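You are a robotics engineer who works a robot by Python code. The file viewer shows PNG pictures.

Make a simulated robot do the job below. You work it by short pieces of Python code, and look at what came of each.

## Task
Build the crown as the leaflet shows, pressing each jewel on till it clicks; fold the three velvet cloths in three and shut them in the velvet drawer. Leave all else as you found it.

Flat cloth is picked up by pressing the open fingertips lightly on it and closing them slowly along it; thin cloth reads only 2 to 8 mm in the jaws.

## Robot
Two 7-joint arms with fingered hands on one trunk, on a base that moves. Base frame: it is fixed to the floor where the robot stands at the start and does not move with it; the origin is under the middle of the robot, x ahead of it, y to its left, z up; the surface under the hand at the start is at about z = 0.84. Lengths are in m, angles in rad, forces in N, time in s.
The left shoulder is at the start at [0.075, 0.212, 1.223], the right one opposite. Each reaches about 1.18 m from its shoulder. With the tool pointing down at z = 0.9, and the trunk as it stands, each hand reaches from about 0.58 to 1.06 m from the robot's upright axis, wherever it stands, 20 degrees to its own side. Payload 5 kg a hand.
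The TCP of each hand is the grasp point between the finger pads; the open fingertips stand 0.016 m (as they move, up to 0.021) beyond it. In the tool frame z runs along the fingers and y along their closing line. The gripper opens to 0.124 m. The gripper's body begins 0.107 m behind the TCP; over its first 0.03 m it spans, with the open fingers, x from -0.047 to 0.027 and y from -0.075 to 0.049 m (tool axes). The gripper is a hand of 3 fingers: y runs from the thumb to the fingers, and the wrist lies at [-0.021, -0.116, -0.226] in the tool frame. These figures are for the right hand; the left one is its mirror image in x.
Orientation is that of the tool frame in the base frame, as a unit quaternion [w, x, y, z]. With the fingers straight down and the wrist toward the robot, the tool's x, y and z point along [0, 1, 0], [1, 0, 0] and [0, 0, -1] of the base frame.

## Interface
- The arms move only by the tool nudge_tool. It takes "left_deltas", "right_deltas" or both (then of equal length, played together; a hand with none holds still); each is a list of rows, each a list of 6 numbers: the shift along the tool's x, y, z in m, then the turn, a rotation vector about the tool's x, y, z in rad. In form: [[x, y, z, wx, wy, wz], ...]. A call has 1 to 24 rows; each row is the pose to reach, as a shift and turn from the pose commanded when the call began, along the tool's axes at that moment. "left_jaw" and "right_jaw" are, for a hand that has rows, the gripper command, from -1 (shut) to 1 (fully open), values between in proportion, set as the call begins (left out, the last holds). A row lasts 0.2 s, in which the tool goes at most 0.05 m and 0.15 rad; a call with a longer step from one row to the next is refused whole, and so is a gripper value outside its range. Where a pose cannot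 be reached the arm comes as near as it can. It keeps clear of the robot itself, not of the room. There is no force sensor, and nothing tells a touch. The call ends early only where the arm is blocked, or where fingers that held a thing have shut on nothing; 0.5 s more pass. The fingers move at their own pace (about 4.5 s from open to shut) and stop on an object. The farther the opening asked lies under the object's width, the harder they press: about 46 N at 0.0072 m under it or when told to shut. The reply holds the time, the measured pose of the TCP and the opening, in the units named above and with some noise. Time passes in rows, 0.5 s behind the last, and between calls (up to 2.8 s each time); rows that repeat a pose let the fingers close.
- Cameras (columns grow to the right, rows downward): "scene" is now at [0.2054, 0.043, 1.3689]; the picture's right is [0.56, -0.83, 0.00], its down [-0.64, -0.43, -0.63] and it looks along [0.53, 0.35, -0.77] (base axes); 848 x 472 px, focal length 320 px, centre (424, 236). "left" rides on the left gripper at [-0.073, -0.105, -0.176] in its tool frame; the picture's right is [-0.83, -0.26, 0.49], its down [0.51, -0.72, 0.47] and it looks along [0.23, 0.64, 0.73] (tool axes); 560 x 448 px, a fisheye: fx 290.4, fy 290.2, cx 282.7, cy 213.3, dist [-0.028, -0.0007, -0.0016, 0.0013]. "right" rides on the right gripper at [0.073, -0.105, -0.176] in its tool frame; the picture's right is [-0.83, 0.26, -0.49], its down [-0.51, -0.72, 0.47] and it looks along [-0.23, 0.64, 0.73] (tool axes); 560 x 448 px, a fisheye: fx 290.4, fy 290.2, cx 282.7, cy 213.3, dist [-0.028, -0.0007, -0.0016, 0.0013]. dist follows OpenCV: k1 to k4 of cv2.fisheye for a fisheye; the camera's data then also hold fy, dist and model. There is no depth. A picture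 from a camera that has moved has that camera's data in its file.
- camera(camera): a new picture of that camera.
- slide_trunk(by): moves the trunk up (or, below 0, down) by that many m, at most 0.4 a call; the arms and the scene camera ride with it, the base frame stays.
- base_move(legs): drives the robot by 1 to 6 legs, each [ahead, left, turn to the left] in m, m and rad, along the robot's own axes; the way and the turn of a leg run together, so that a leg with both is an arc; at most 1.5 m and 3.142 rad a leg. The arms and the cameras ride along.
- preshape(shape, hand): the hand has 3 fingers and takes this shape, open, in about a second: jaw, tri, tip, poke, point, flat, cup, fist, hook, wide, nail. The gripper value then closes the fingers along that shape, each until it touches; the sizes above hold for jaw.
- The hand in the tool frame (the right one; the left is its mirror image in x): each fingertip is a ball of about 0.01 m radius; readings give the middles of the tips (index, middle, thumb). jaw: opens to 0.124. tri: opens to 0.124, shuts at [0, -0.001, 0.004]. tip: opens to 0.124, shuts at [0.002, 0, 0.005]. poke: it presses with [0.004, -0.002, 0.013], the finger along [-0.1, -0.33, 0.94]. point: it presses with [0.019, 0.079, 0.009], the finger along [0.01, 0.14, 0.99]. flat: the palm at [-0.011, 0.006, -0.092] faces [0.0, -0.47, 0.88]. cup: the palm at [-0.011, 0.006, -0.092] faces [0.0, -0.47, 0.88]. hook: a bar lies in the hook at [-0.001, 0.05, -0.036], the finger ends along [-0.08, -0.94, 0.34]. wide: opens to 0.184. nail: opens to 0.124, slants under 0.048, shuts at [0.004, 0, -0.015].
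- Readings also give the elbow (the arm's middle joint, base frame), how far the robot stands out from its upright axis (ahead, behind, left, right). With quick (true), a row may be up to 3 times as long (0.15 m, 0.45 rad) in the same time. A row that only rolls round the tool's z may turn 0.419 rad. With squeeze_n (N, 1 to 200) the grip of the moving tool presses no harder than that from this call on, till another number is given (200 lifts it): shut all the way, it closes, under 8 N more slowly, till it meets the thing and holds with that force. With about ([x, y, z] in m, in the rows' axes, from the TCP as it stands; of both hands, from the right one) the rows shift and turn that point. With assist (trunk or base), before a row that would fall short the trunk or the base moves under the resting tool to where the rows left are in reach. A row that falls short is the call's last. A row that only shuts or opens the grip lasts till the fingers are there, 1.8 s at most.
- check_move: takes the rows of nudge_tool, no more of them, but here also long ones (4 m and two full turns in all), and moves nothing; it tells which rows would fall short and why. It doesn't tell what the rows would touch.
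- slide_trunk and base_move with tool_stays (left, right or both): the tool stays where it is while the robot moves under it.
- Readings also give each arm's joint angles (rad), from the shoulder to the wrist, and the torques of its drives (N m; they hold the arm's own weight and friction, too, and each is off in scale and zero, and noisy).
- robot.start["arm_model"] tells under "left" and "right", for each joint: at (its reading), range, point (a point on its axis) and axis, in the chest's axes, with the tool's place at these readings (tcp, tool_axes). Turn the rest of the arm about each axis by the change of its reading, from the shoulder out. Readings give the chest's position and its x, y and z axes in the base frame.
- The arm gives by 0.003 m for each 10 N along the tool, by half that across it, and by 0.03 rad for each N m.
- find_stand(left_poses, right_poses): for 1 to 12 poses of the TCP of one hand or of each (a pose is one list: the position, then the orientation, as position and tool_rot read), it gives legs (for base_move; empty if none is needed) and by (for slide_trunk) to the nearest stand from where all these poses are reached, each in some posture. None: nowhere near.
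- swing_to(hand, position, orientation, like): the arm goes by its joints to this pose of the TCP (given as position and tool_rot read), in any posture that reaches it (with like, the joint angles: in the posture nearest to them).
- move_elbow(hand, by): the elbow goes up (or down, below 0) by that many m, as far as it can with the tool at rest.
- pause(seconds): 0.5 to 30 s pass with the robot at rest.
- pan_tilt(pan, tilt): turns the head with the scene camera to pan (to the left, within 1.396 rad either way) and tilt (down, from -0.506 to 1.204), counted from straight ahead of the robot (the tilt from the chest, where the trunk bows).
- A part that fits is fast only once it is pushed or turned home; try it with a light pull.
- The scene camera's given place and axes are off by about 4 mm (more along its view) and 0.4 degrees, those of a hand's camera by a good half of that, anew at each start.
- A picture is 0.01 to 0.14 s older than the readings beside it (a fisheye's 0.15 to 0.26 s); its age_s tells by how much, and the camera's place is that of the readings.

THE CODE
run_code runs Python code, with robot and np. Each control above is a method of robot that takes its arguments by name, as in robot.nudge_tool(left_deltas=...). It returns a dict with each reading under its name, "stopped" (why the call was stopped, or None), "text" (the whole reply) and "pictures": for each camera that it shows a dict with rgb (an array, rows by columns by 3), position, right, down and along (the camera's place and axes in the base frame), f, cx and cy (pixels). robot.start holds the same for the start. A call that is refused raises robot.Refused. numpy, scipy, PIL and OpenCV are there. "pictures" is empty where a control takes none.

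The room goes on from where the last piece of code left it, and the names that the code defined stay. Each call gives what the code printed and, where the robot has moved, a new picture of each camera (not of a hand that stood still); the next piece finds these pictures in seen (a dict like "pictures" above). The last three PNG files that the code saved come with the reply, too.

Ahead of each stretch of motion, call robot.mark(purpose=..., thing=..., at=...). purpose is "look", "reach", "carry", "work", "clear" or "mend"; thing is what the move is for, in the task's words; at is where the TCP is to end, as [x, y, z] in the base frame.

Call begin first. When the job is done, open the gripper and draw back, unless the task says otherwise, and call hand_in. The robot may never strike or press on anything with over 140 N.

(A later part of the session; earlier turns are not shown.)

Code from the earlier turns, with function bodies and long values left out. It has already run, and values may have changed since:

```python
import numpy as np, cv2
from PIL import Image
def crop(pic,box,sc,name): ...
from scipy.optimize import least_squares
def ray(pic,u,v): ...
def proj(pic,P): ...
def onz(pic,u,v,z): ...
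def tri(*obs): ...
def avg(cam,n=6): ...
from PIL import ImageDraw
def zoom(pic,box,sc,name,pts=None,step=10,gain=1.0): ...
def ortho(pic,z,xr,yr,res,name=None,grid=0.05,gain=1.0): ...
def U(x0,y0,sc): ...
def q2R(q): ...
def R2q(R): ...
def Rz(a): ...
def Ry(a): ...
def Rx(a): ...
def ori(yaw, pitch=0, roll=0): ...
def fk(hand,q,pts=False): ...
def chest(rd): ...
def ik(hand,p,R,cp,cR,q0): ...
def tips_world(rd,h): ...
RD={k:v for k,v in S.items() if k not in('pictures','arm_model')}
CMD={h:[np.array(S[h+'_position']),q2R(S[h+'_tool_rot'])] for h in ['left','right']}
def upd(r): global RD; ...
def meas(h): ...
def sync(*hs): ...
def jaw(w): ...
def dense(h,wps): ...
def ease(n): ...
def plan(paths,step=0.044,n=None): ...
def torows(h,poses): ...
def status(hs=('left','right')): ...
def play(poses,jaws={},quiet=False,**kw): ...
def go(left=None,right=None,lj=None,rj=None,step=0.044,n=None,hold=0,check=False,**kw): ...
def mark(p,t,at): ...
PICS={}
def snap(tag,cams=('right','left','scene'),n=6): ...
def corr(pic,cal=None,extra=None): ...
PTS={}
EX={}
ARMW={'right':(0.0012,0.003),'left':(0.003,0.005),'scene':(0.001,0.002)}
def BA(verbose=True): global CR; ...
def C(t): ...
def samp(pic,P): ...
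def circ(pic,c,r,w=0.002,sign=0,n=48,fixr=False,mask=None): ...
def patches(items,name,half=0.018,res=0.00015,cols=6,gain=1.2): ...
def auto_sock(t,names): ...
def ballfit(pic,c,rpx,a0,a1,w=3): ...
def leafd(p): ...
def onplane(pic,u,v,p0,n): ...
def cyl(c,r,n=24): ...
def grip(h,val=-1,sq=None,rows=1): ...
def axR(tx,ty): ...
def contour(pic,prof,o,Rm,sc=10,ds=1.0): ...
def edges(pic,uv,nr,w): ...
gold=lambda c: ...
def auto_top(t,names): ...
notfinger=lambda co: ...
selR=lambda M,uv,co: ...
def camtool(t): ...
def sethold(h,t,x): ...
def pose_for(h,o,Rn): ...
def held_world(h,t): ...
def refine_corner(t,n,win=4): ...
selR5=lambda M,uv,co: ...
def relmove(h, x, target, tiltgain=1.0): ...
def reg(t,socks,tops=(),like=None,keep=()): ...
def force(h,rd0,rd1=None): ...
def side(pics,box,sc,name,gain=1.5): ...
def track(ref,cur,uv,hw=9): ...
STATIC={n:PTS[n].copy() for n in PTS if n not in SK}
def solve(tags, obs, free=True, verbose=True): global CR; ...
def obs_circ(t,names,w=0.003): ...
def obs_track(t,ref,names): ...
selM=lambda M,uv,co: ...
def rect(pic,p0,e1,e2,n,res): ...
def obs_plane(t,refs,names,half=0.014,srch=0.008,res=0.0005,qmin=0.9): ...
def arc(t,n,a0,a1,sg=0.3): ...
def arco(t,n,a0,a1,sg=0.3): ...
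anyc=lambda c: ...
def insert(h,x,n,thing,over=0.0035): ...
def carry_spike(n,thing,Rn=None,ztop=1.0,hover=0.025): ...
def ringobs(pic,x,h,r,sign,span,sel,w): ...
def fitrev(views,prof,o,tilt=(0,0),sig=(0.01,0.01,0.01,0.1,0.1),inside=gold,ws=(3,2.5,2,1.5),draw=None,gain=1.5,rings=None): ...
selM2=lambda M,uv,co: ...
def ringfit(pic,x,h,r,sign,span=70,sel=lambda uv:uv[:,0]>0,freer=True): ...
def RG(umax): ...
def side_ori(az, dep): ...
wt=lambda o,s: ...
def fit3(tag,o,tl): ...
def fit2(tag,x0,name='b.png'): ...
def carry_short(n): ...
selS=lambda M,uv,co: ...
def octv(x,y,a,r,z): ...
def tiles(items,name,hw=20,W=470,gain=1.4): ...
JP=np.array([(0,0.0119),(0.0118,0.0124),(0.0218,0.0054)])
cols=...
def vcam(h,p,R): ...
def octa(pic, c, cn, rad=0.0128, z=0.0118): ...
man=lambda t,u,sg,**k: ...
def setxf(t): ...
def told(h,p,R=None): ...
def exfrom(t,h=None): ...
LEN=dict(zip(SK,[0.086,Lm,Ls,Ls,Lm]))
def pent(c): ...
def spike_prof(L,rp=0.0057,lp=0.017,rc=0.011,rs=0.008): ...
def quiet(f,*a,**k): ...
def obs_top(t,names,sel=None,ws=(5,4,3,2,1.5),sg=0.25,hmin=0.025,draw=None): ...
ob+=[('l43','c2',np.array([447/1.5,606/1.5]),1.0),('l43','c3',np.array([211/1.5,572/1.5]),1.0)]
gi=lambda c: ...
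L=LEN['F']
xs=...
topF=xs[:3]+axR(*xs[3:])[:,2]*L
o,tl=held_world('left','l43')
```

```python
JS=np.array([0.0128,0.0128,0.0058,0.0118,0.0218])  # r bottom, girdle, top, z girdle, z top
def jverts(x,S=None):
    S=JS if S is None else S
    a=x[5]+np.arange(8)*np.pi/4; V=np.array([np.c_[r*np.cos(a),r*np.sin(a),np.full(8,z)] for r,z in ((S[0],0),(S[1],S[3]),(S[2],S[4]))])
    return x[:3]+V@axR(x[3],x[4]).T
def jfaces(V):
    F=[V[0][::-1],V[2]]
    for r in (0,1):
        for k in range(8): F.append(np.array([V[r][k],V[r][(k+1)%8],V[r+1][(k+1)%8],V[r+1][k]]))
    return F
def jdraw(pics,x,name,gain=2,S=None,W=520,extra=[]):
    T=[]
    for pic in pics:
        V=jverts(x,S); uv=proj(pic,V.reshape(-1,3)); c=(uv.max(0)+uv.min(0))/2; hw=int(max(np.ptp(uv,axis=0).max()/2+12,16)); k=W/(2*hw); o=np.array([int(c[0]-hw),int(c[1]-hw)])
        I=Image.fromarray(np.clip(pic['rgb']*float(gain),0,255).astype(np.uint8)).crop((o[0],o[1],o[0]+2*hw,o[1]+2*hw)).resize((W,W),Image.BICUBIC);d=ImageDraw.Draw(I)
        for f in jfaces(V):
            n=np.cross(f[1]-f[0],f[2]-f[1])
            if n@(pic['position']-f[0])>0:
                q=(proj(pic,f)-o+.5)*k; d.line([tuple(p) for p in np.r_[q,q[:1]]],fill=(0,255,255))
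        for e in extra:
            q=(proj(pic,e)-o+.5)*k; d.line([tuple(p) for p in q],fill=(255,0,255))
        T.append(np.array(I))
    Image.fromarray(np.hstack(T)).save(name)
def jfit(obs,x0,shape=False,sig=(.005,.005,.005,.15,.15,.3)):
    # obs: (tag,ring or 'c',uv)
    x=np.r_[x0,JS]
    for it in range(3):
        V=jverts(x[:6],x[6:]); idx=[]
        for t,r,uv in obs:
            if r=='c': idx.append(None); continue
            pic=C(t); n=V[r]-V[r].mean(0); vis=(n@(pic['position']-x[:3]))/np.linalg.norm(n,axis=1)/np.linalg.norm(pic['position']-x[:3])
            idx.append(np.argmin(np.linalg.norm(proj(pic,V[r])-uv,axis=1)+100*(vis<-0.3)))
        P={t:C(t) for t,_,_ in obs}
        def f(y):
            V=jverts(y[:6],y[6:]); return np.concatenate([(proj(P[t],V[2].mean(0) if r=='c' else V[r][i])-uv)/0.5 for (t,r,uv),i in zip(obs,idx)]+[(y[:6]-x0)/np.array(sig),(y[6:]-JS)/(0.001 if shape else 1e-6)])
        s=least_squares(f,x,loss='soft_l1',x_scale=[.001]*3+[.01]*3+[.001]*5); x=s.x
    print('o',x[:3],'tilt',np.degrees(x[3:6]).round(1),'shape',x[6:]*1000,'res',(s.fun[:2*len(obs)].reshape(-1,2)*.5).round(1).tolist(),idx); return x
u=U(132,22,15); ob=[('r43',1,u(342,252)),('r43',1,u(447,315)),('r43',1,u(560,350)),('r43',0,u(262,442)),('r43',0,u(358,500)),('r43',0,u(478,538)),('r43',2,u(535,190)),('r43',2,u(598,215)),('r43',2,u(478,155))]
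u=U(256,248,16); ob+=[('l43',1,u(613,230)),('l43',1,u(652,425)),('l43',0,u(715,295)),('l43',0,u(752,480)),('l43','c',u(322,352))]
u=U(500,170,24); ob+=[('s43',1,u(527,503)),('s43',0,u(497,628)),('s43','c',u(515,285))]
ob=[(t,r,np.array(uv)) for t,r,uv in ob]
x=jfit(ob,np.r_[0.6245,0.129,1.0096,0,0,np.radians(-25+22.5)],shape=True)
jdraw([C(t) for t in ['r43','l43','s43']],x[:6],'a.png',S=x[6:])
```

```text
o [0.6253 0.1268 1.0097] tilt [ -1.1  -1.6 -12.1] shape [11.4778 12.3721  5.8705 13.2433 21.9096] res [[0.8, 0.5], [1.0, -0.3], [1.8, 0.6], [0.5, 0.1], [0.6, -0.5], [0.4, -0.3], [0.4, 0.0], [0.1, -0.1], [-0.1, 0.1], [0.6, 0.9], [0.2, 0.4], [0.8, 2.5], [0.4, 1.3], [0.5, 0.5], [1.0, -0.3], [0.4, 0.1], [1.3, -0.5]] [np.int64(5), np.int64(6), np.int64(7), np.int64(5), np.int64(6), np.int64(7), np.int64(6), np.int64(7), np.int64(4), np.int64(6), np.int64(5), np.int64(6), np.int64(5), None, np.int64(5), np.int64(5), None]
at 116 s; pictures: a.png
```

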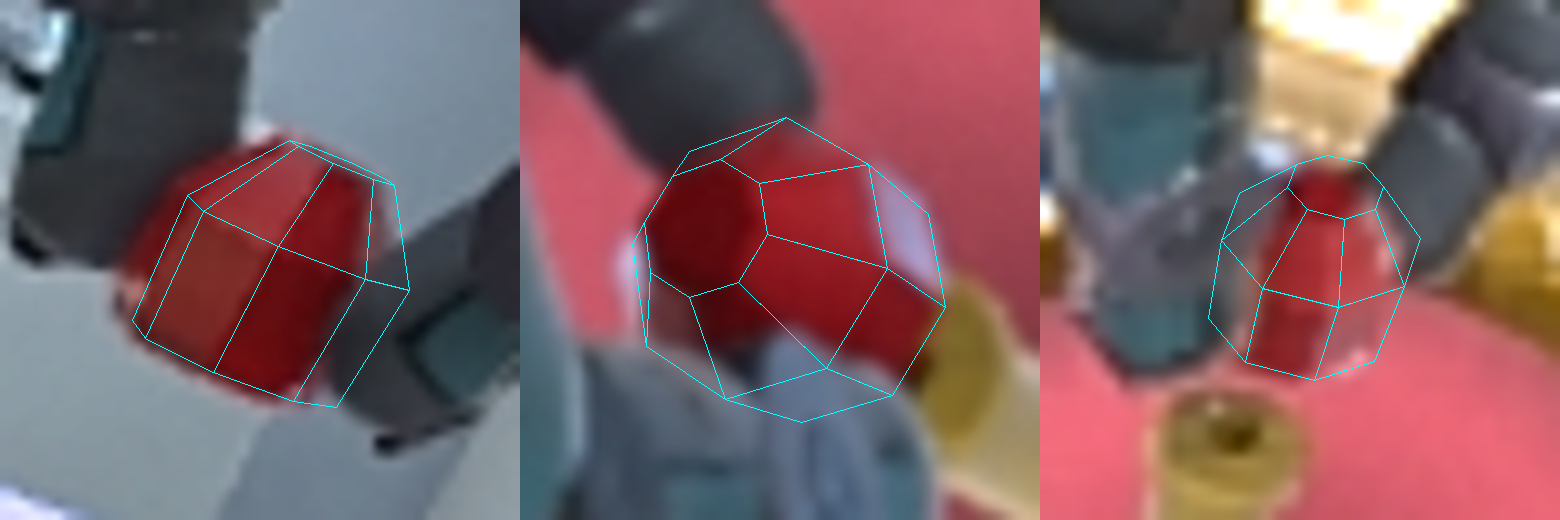

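```python
for t in ['r43','l43','s43']:
    p=C(t); o=x[:3]; print(t,p['position'].round(3),((o-p['position'])/np.linalg.norm(o-p['position'])).round(2),[(proj(p,o+e*0.001)-proj(p,o)).round(2).tolist() for e in np.eye(3)])
ob2=[o for i,o in enumerate(ob) if i not in (2,8)]
x=jfit(ob2,np.r_[0.6245,0.129,1.0096,0,0,np.radians(-8)],shape=True)
jdraw([C(t) for t in ['r43','l43','s43']],x[:6],'a.png',S=x[6:])
```

```text
r43 [ 0.597 -0.173  1.055] [ 0.09  0.98 -0.15] [[0.86, 0.36], [-0.01, -0.16], [0.48, -0.87]]
l43 [0.504 0.105 1.203] [ 0.53  0.1  -0.84] [[-0.78, -0.74], [-0.83, 0.95], [-0.59, -0.36]]
s43 [0.208 0.041 1.371] [ 0.75  0.15 -0.65] [[0.24, -0.34], [-0.56, -0.23], [0.14, -0.45]]
o [0.6254 0.127  1.0097] tilt [ -1.5  -1.3 -11.6] shape [11.6106 12.8238  5.6408 13.2394 21.8155] res [[0.7, 0.5], [1.2, -0.2], [0.6, 0.1], [0.8, -0.5], [0.6, -0.1], [0.6, 0.2], [0.1, 0.1], [0.6, 0.5], [0.4, 0.4], [0.7, 2.4], [0.4, 1.2], [0.2, 0.6], [1.1, -0.2], [0.5, 0.1], [1.2, -0.6]] [np.int64(5), np.int64(6), np.int64(5), np.int64(6), np.int64(7), np.int64(6), np.int64(7), np.int64(6), np.int64(5), np.int64(6), np.int64(5), None, np.int64(5), np.int64(5), None]
at 116 s; pictures: a.png
```

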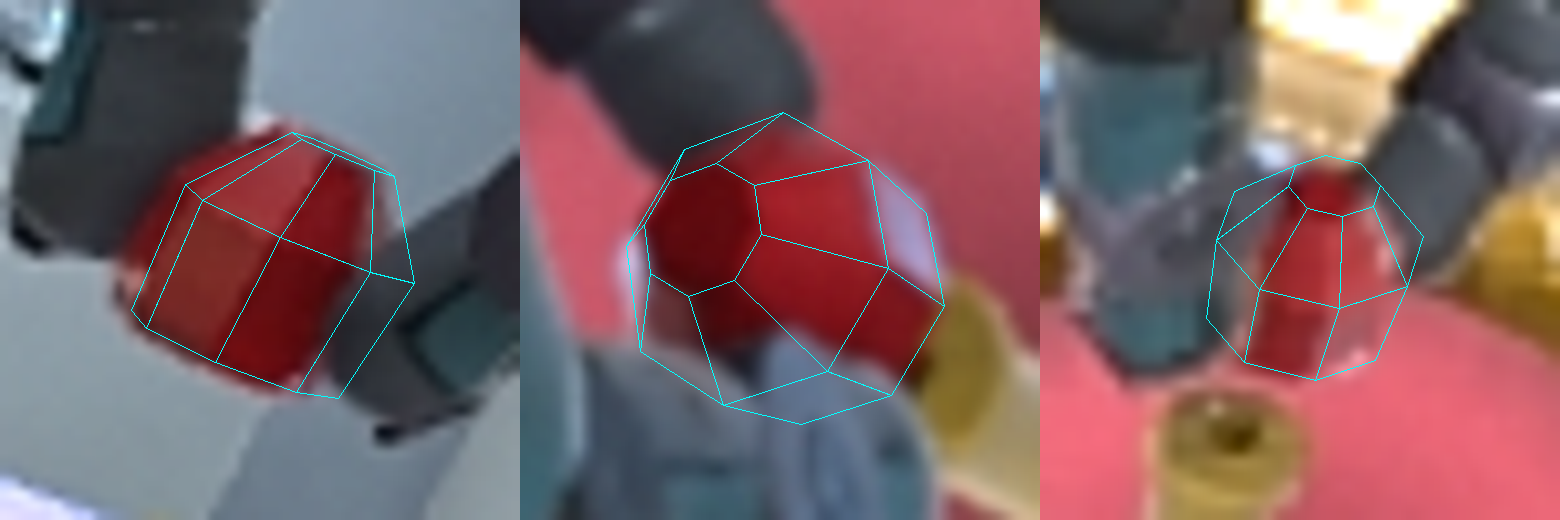

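```python
JS=np.array([0.0118,0.0128,0.0057,0.0128,0.0218])
ob3=[o for o in ob2 if o[0]!='l43']+[('r43',0,np.array(U(132,22,15)(225,395))),('r43',1,np.array(U(132,22,15)(305,215)))]
x=jfit(ob3,np.r_[0.6245,0.129,1.0096,0,0,np.radians(-5)],shape=True)
jdraw([C(t) for t in ['r43','l43','s43']],x[:6],'a.png',S=x[6:])
xs2=fitrev([(C(t),lambda M,uv,co:(M[:,2]>0.04)) for t in ['r43','s43']],spike_prof(L)[3:],PTS['F'],sig=(.002,.002,.001,.02,.02),inside=gi)
print(xs2[:3]+axR(*xs2[3:])[:,2]*L)
```

```text
o [0.624  0.1296 1.0097] tilt [ 2.  -0.4 -6.1] shape [12.0041 13.2229  6.2857 13.4067 21.9512] res [[-0.1, 0.2], [0.8, 0.1], [-0.5, -0.3], [0.1, -0.4], [-0.1, -0.2], [-0.1, 0.1], [-0.3, 0.0], [0.5, 0.0], [-0.7, 0.2], [0.2, -0.5], [0.1, 0.3], [0.1, 0.2]] [np.int64(5), np.int64(6), np.int64(5), np.int64(6), np.int64(7), np.int64(6), np.int64(7), np.int64(5), np.int64(5), None, np.int64(4), np.int64(4)]
fit o [0.6295 0.1333 0.8966] tilt deg [ 2.18 -0.73] sd mm/deg [0.33 0.84 0.2  0.72 0.28] n [100, 38] med 0.28
[0.6284 0.13   0.9825]
at 116 s; pictures: a.png
```

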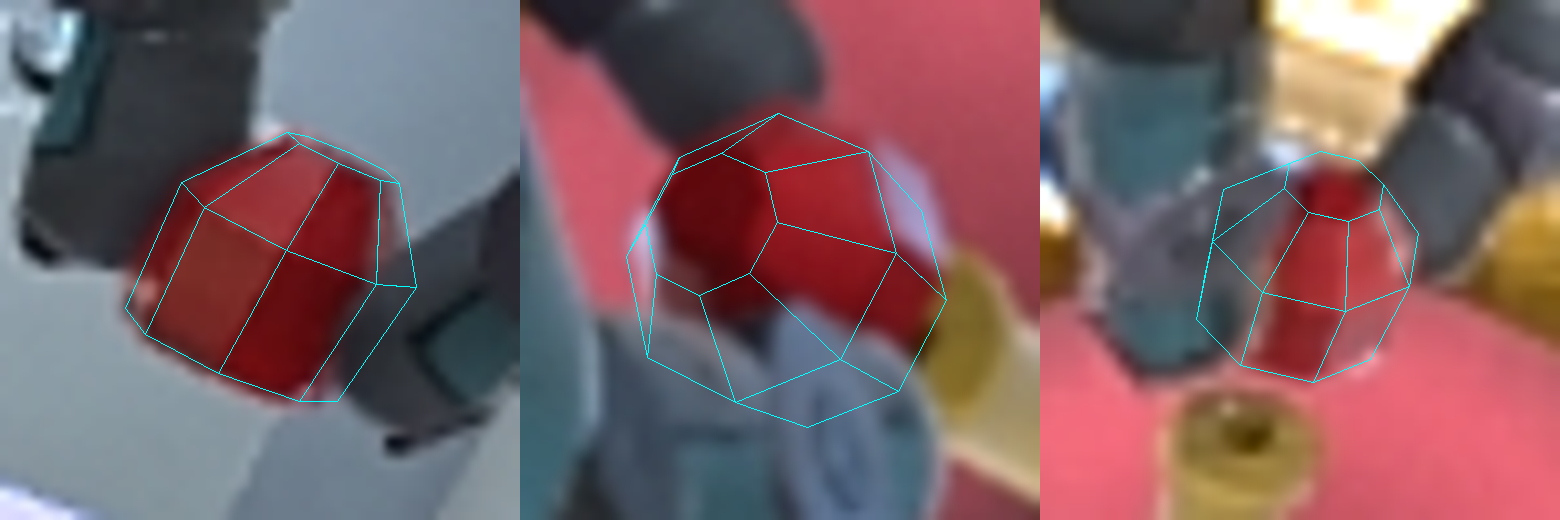

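```python
mark('carry','red jewel',[0.6284,0.130,1.0])
p,R=CMD['left']
go(left=[p+[0.004,0.001,-0.008],p+[0.0043,0.001,-0.019]],step=0.01)
setxf('l43')
snap(44); EX['r44']=EX['r43'].copy(); EX['s44']=EX['s43'].copy(); exfrom('l44')
zoom(r44,(125,35,185,100),14,'a.png',gain=2.6,step=5)
zoom(l44,(256,248,326,313),14,'b.png',gain=2.2,step=5)
zoom(s44,(495,175,535,220),22,'c.png',gain=1.8,step=5)
```

```text
t 117.2
left pos [0.6292 0.1226 1.0104] err mm [ 0.1444  0.322  -0.247 ] rot err deg [-0.11  0.01  0.11] open 0.0163
at 117 s; pictures: scene, left, a.png, b.png, c.png
```

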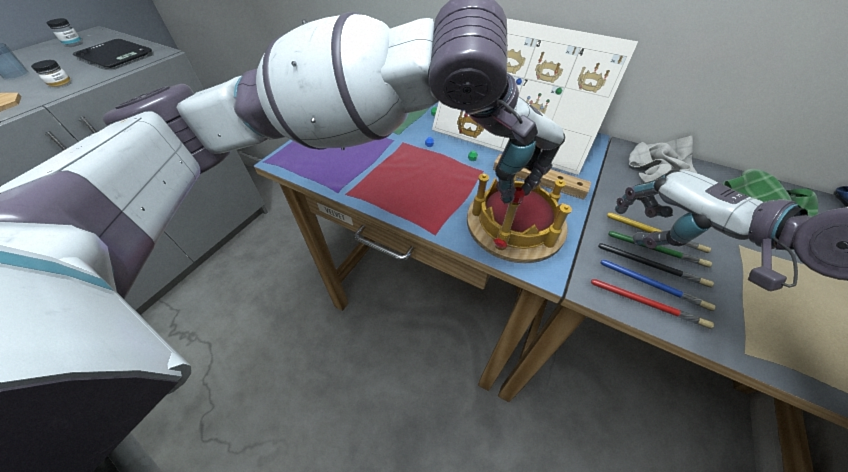

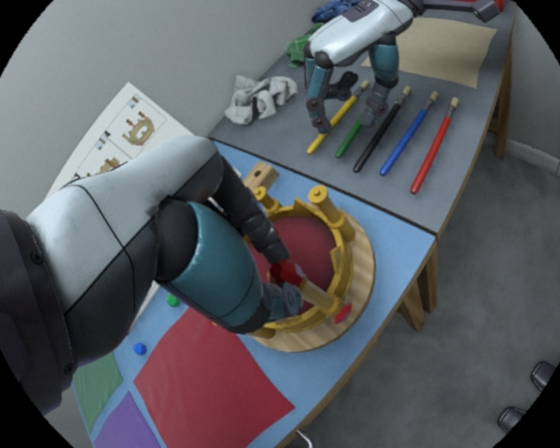

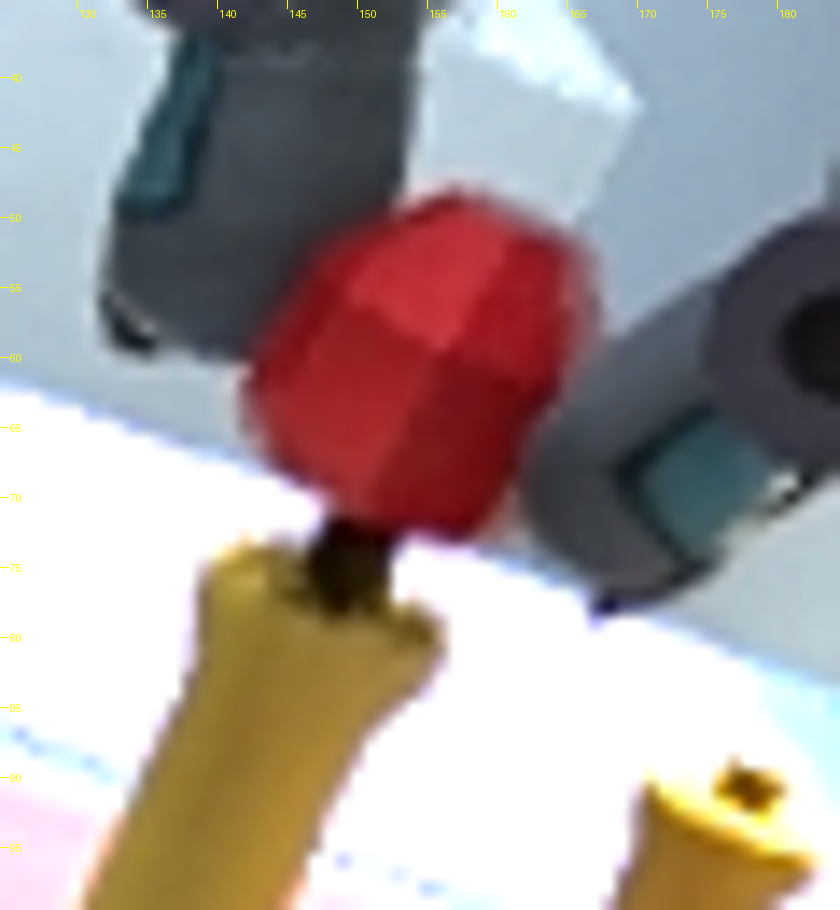

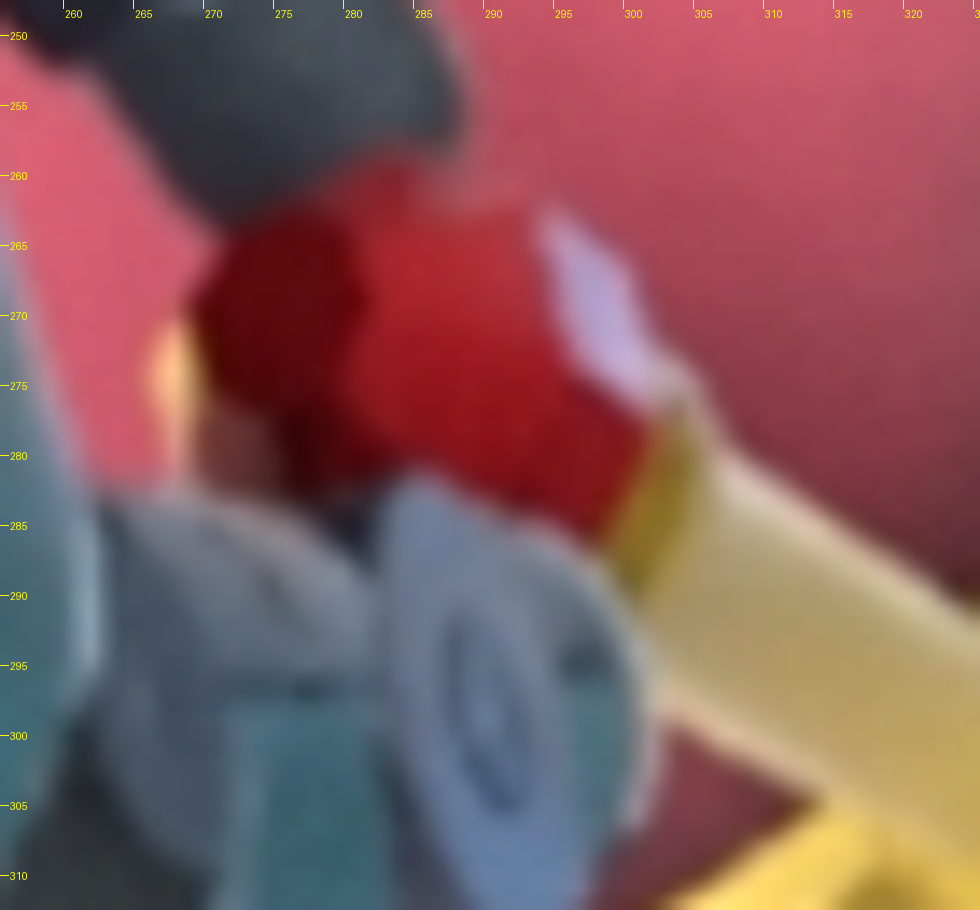

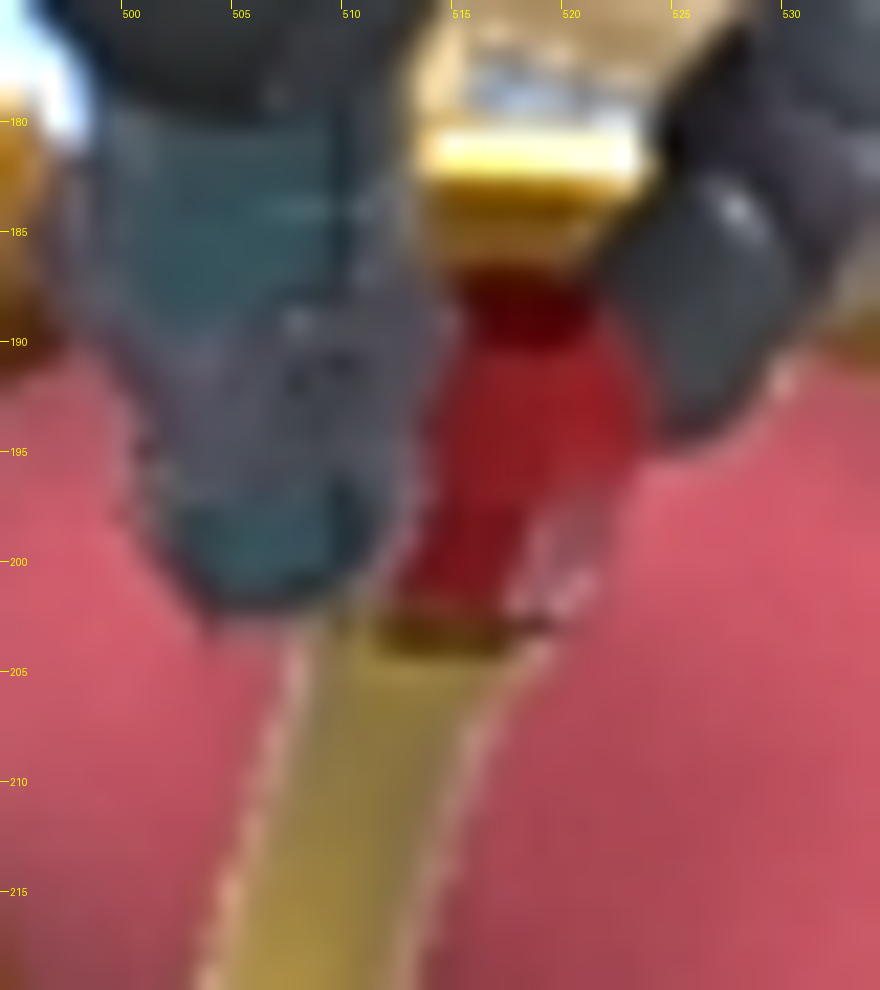

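```python
JS=np.array([0.0119,0.0129,0.0058,0.0130,0.0219])
def reld(items,at):
    A=[];b=[]
    for t,pj,ps in items:
        p=C(t); J=np.array([(proj(p,at+e*0.001)-proj(p,at))/0.001 for e in np.eye(3)]).T
        A.append(J); b.append(proj(p,pj)-proj(p,ps))
    A=np.vstack(A);b=np.concatenate(b); d=np.linalg.lstsq(A,b,rcond=None)[0]; print('jewel - top mm',(d*1000).round(2),'res px',(A@d-b).round(2)); return d
def spk(t,n,top,hmin=0.05,draw=None,tl=(0,0)):
    L=LEN[n]; o=np.array(top)-axR(*tl)[:,2]*L
    x=fitrev([(C(t),lambda M,uv,co:(M[:,2]>max(0.008,L-hmin)))],spike_prof(L)[3:],o,tl,sig=(.002,.002,.002,.01,.01),inside=gi,draw=draw,ws=(3,3,2,1.5))
    return x[:3]+axR(*x[3:])[:,2]*L
x0=np.r_[0.6283,0.130,0.9907,np.radians([1,-0.5,-7])]; sg=(.002,.002,.002,.01,.01,.08)
u=U(125,35,14); o1=[('r44',1,u(347,300)),('r44',1,u(440,352)),('r44',0,u(275,468)),('r44',0,u(362,520)),('r44',0,u(475,540)),('r44',2,u(513,232)),('r44',2,u(578,248)),('r44',0,u(240,415))]
u=U(256,248,14); o2=[('l44',1,u(538,200)),('l44',1,u(570,372)),('l44',0,u(628,260)),('l44',0,u(657,420)),('l44','c',u(281,308)),('l44',0,u(605,548))]
u=U(495,175,22); o3=[('s44',1,u(530,505)),('s44',0,u(505,618)),('s44','c',u(525,310))]
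it=[]
for o in (o1,o2,o3):
    t=o[0][0]; xx=jfit([(a,b,np.array(c)) for a,b,c in o],x0,sig=sg); it.append((t,xx[:3],spk(t,'F',[0.6284,0.130,0.9825],tl=np.radians([1,-0.6]),draw=t+'.png')))
d=reld(it,x0[:3]); print(it)
Image.fromarray(np.hstack([np.array(Image.open(t+'.png').resize((500,500))) for t in ['r44','l44','s44']])).save('a.png')
```

```text
o [0.6278 0.1302 0.9918] tilt [ 1.1 -0.5 -6.3] shape [11.9 12.9  5.8 13.  21.9] res [[-0.3, -0.1], [0.6, 0.2], [-0.4, -0.4], [0.2, -0.4], [-0.2, 0.6], [0.3, -0.2], [-0.6, 0.0], [0.3, 0.6]] [np.int64(5), np.int64(6), np.int64(5), np.int64(6), np.int64(7), np.int64(6), np.int64(7), np.int64(4)]
fit o [0.6295 0.1352 0.8952] tilt deg [ 1.04 -0.5 ] sd mm/deg [0.34 2.24 0.56 0.56 0.23] n [97] med 0.1
o [0.63   0.1287 0.9905] tilt [ 0.4 -0.6 -6.5] shape [11.9 12.9  5.8 13.  21.9] res [[-0.2, -0.6], [0.7, -1.3], [-0.3, 1.4], [0.5, 0.2], [0.1, -0.1], [-1.2, 1.5]] [np.int64(6), np.int64(5), np.int64(6), np.int64(5), None, np.int64(4)]
fit o [0.6289 0.1311 0.8962] tilt deg [ 1.09 -0.64] sd mm/deg [1.12 0.57 1.88 0.48 0.54] n [14] med 0.08
o [0.6282 0.1305 0.9905] tilt [ 0.9 -0.5 -7.3] shape [11.9 12.9  5.8 13.  21.9] res [[0.5, 0.2], [-0.4, 0.1], [0.0, -0.3]] [np.int64(5), np.int64(5), None]
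fit o [0.6272 0.1317 0.8931] tilt deg [ 1.36 -0.63] sd mm/deg [2.82 0.76 2.71 0.49 0.56] n [42] med 0.32
jewel - top mm [ 0.13 -0.81 10.56] res px [ 0.99 -0.29  0.03  0.49  0.4   1.3 ]
[('r44', array([0.6278, 0.1302, 0.9918]), array([0.6287, 0.1336, 0.9812])), ('l44', array([0.63  , 0.1287, 0.9905]), array([0.6279, 0.1294, 0.9822])), ('s44', array([0.6282, 0.1305, 0.9905]), array([0.6262, 0.1297, 0.9791]))]
at 117 s; pictures: l44.png, s44.png, a.png
```

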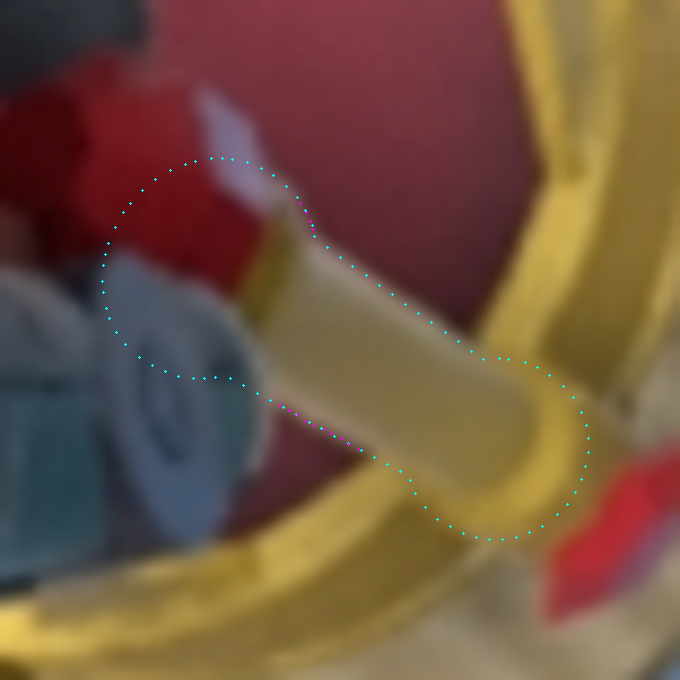

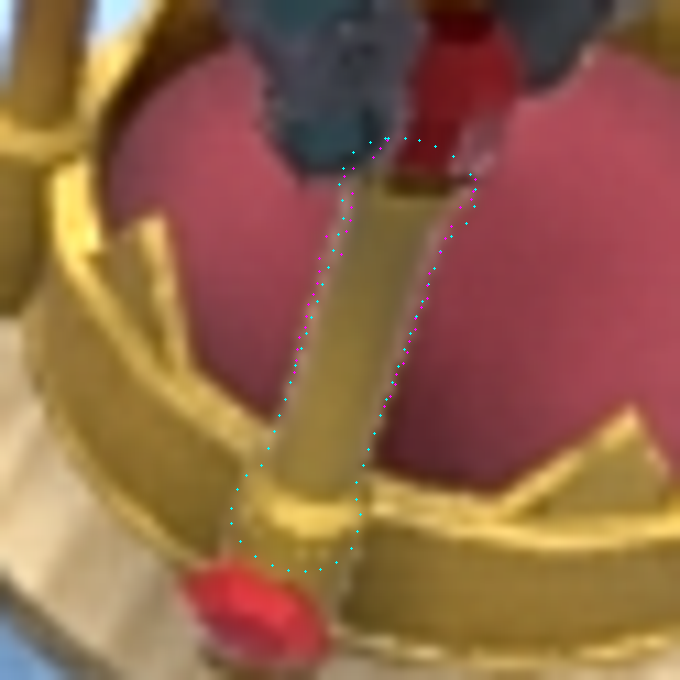

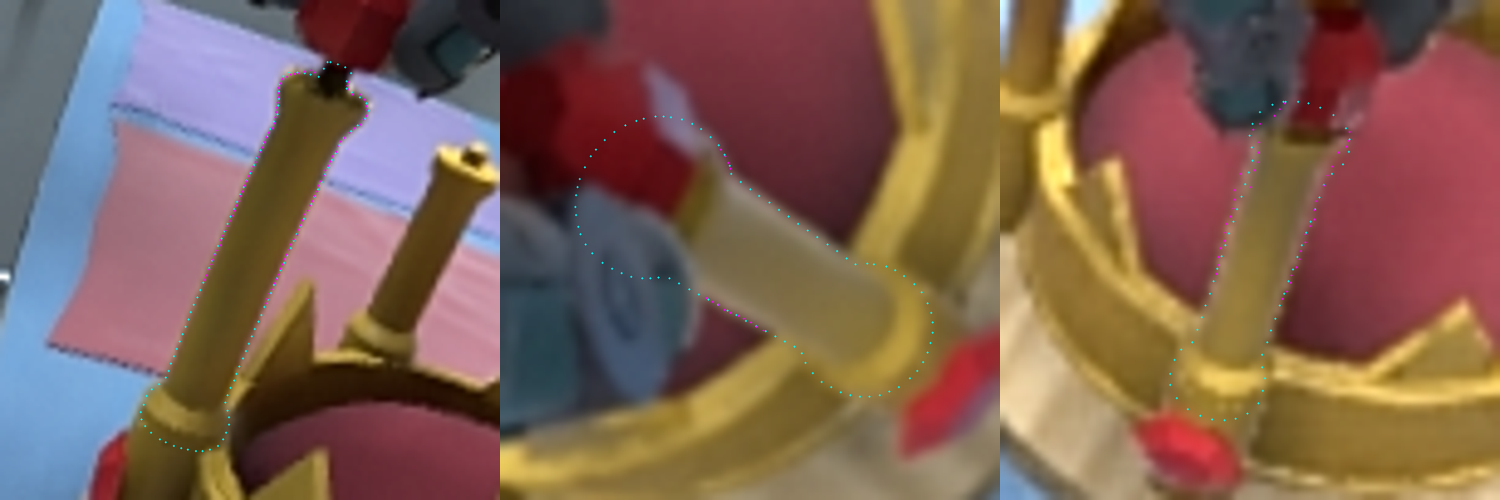

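```python
mark('work','red jewel',[0.6284,0.130,0.998])
p,R=CMD['left']; rd0=RD
go(left=[p+[0.0005,0.0005,-0.003],p+[0.0005,0.0005,-0.012]],step=0.004,lj=-1,squeeze_n=40)
force('left',rd0)
def look(n,rb=(125,35,185,100),lb=(256,248,326,313),sb=(495,175,535,220),prev=None):
    snap(n); prev=prev or n-1
    EX[f'r{n}']=EX[f'r{prev}'].copy(); EX[f's{n}']=EX[f's{prev}'].copy(); exfrom(f'l{n}')
    T=[]
    for t,b,g in ((f'r{n}',rb,2.4),(f'l{n}',lb,2.0),(f's{n}',sb,1.7)):
        zoom(PICS[t],b,620/(b[3]-b[1]),'t.png',gain=g,step=10); T.append(np.array(Image.open('t.png'))[:618])
    Image.fromarray(np.hstack(T)).save('a.png')
    import os; os.remove('t.png')
look(45)
```

```text
t 118.4
left pos [0.6292 0.1218 1.0053] err mm [-0.3556 -0.978   6.653 ] rot err deg [-0.34 -0.27  0.12] open 0.0148
push force on the world ~ [ -0.4   0.3 -14.8] dtau [-7.91  1.12 -7.73 -0.97  0.87 -1.52 -0.28]
at 118 s; pictures: scene, left, a.png
```

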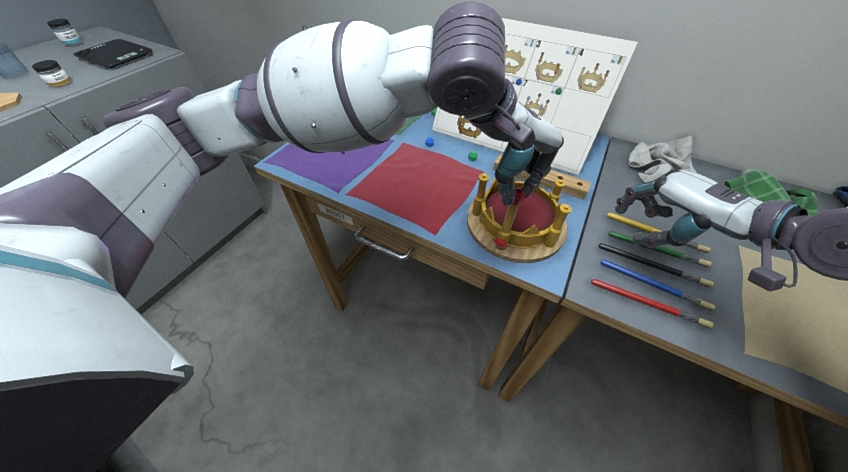

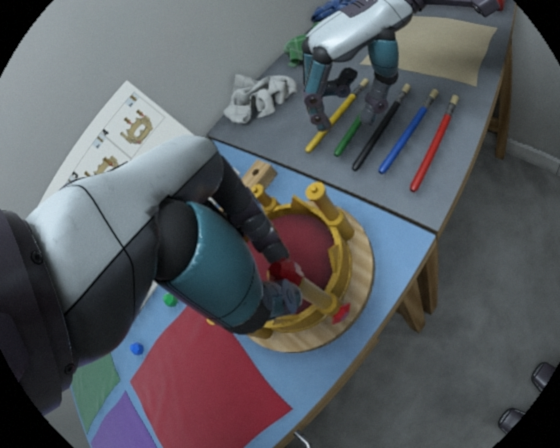

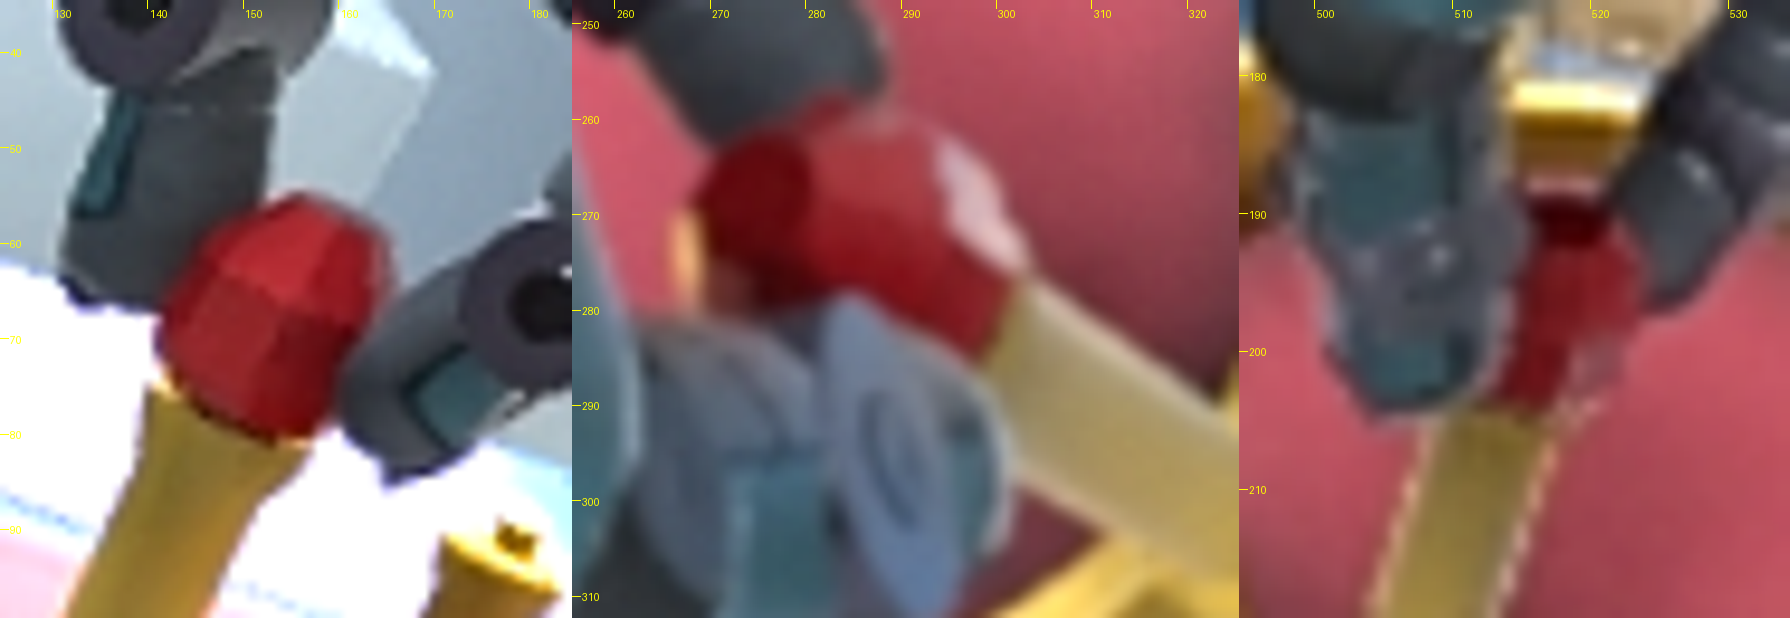

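```python
p,R=CMD['left']
go(left=[p+[0,0,-0.008]],step=0.004)
force('left',rd0)
look(46)
def gapfit(t,x0,top,n,col='red'):
    pass
```

```text
t 119.5
left pos [0.6289 0.1222 1.004 ] err mm [-0.6556 -0.578  13.353 ] rot err deg [-0.35 -0.68  0.12] open 0.0148
push force on the world ~ [ -0.5   0.  -26.5] dtau [-15.44   1.48 -12.97  -2.22   1.73  -2.65  -0.38]
at 119 s; pictures: scene, a.png
```

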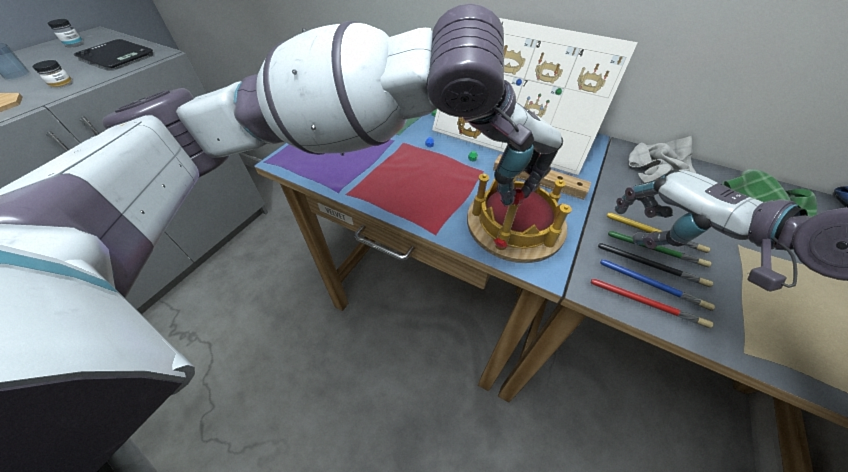

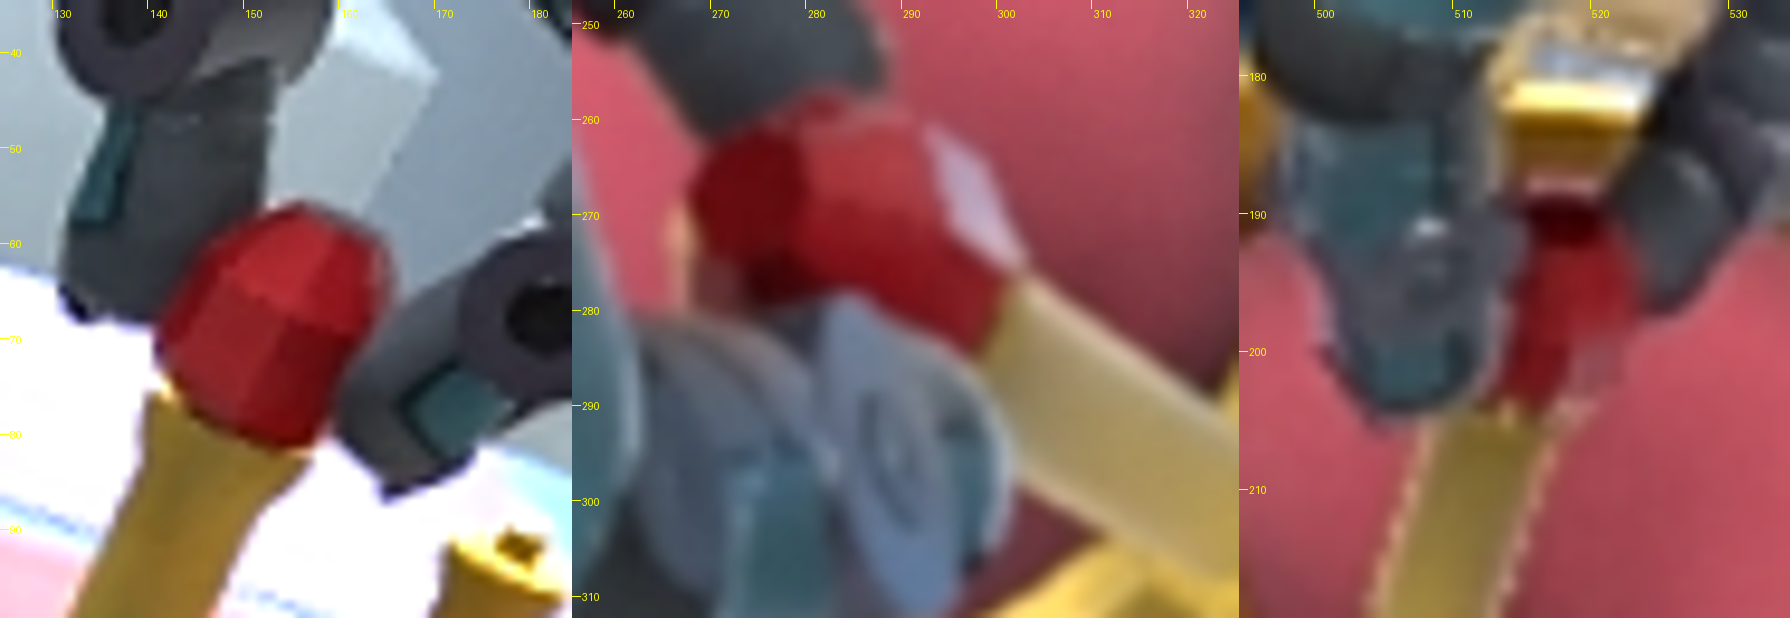

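```python
def jedge(views,x0,sig=(.002,.002,.002,.05,.05,.1),ws=(2,1.5,1.2),colr='red',draw=None,S=None,gain=2,minc=4):
    # fits the jewel's wireframe (inner facet edges and outline) to the picture edges
    x=np.array(x0,float); sig=np.array(sig)
    for w in ws:
        D=[]
        for pic in views:
            V=jverts(np.r_[0,0,0,0,0,x[5]],S); Rm=axR(x[3],x[4]); Fs=jfaces(V); vis=[]
            for f in Fs:
                n=np.cross(f[1]-f[0],f[2]-f[1]); n/=np.linalg.norm(n); v=pic['position']-(x[:3]+Rm@f.mean(0)); vis.append((Rm@n)@v/np.linalg.norm(v))
            ed={}
            for fi,f in enumerate(Fs):
                for i in range(len(f)):
                    a,b=f[i],f[(i+1)%len(f)]; key=tuple(np.round((a+b)*1e5).astype(int)); ed.setdefault(key,[a,b,[]])[2].append(vis[fi])
            M=[];P=[];N=[];K=[]
            cen=proj(pic,x[:3]+Rm@[0,0,0.01])
            for a,b,vs in ed.values():
                if max(vs)<0.25 or 0<min(vs)<0.25: continue
                ua,ub=proj(pic,x[:3]+Rm@a),proj(pic,x[:3]+Rm@b); Ln=np.linalg.norm(ub-ua)
                if Ln<3: continue
                n=np.array([ub[1]-ua[1],ua[0]-ub[0]])/Ln; n*=np.sign(n@((ua+ub)/2-cen))
                for s in np.arange(1.2,Ln-1.1,0.8): M.append(a+(b-a)*s/Ln);P.append(ua+(ub-ua)*s/Ln);N.append(n);K.append(min(vs)>0)
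            M,P,N,K=map(np.array,(M,P,N,K)); E,g,ci,co=edges(pic,P,N,w); ok=(g>minc)&cols[colr](ci)&(~K|cols[colr](co))
            D.append((pic,M[ok],E[ok],N[ok],x[5]))
        def f(y):
            return np.concatenate([((proj(p,y[:3]+M@Rz(np.degrees(y[5]-a)).T@axR(y[3],y[4]).T)-E)*N).sum(1)/0.5 for p,M,E,N,a in D if len(M)]+[(y-x0)/sig])
        s=least_squares(f,x,loss='soft_l1',x_scale=[.001]*3+[.01]*3); x=s.x
    print('jewel',x[:3],'tilt,yaw',np.degrees(x[3:]).round(1),'n',[len(d[1]) for d in D],'med',round(np.median(np.abs(s.fun))*.5,2))
    if draw: jdraw(views,x,draw,S=S,gain=gain)
    return x
for t,z in (('r44',0.9915),('r45',0.9842),('r46',0.9832)):
    top=spk(t,'F',[0.6284,0.130,0.9825],tl=np.radians([1,-0.6]),hmin=0.04)
    xx=jedge([C(t)],np.r_[top[0],top[1],z-0.001,0,0,np.radians(-7)],sig=(.002,1e-4,.002,.02,.05,.1),draw=t+'.png')
    print(t,(xx[:3]-top)*1000)
Image.fromarray(np.hstack([np.array(Image.open(t+'.png')) for t in ['r44','r45','r46']])).save('a.png')
zoom(r46,(132,50,172,95),20,'b.png',gain=1.5,step=5)
```

```text
fit o [0.6293 0.1342 0.8954] tilt deg [ 1.06 -0.45] sd mm/deg [0.42 2.25 0.56 0.56 0.29] n [81] med 0.11
jewel [0.6266 0.1326 0.9909] tilt,yaw [-0.3  2.4 -3.3] n [91] med 0.16
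r44 [-2.0508 -0.0072  9.4488]
fit o [0.6291 0.136  0.8935] tilt deg [ 0.56 -0.2 ] sd mm/deg [0.48 2.66 0.65 0.78 0.33] n [77] med 0.1
jewel [0.628  0.1351 0.9841] tilt,yaw [ 0.1  2.6 -4.3] n [93] med 0.24
r45 [-0.7517 -0.0137  4.5749]
fit o [0.6292 0.1361 0.8934] tilt deg [ 0.51 -0.54] sd mm/deg [0.45 2.67 0.68 0.83 0.3 ] n [76] med 0.09
jewel [0.6277 0.1353 0.9837] tilt,yaw [-0.   1.9 -3.8] n [94] med 0.19
r46 [-0.6883 -0.0085  4.3549]
at 119 s; pictures: r46.png, a.png, b.png
```

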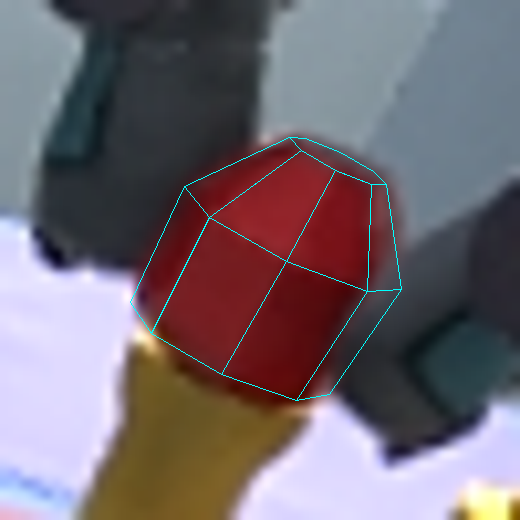

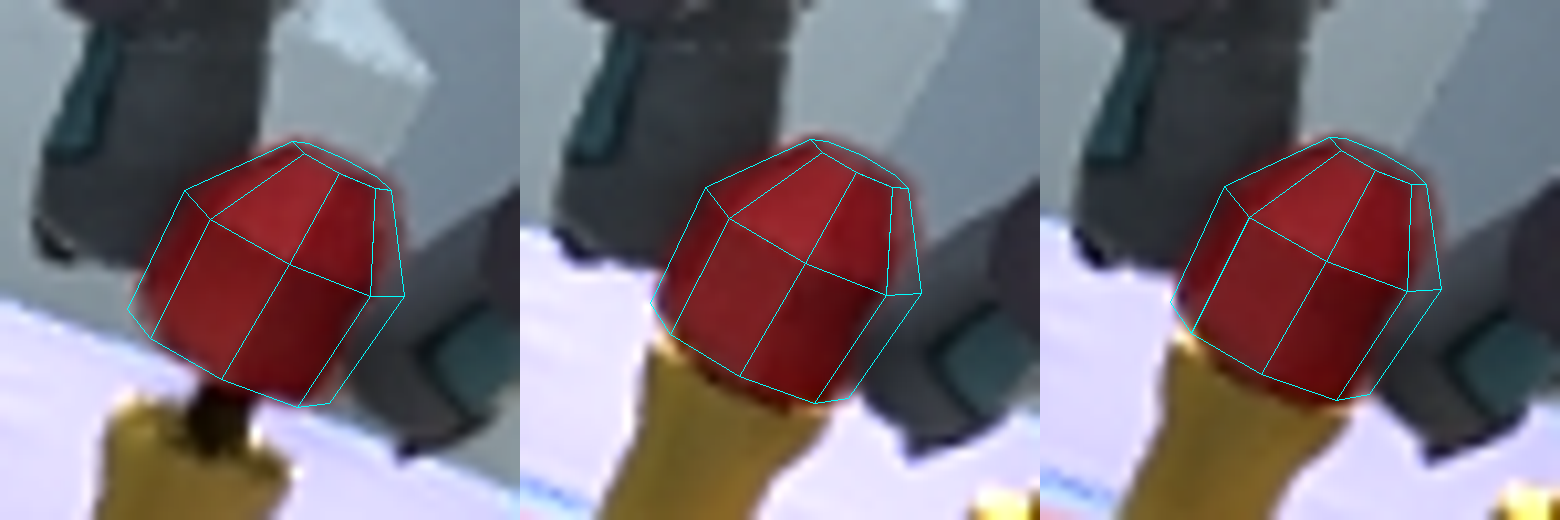

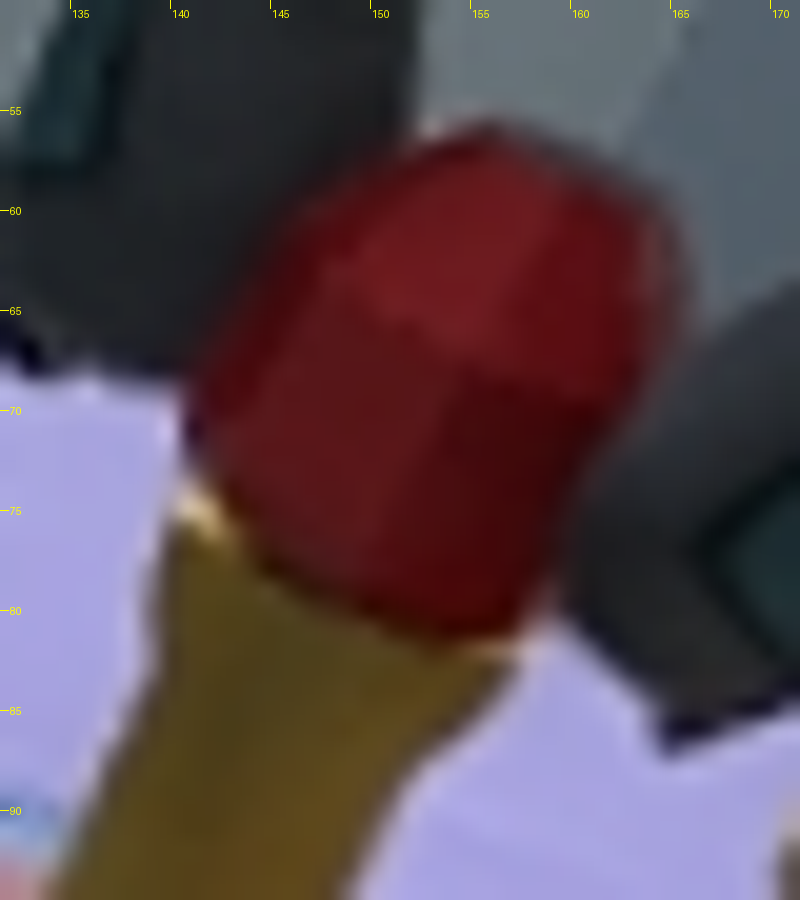

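```python
p,R=CMD['left']
go(left=[p+[0,0,-0.011]],step=0.004,lj=-1,squeeze_n=50)
force('left',rd0)
look(47)
```

```text
t 120.4
left pos [0.6283 0.1219 1.0018] err mm [-1.2556 -0.878  22.153 ] rot err deg [-0.66 -1.28  0.21] open 0.0198
push force on the world ~ [  2.8  -1.5 -45. ] dtau [-26.09   1.46 -20.96  -5.1    2.42  -3.98  -0.69]
at 120 s; pictures: scene, left, a.png
```

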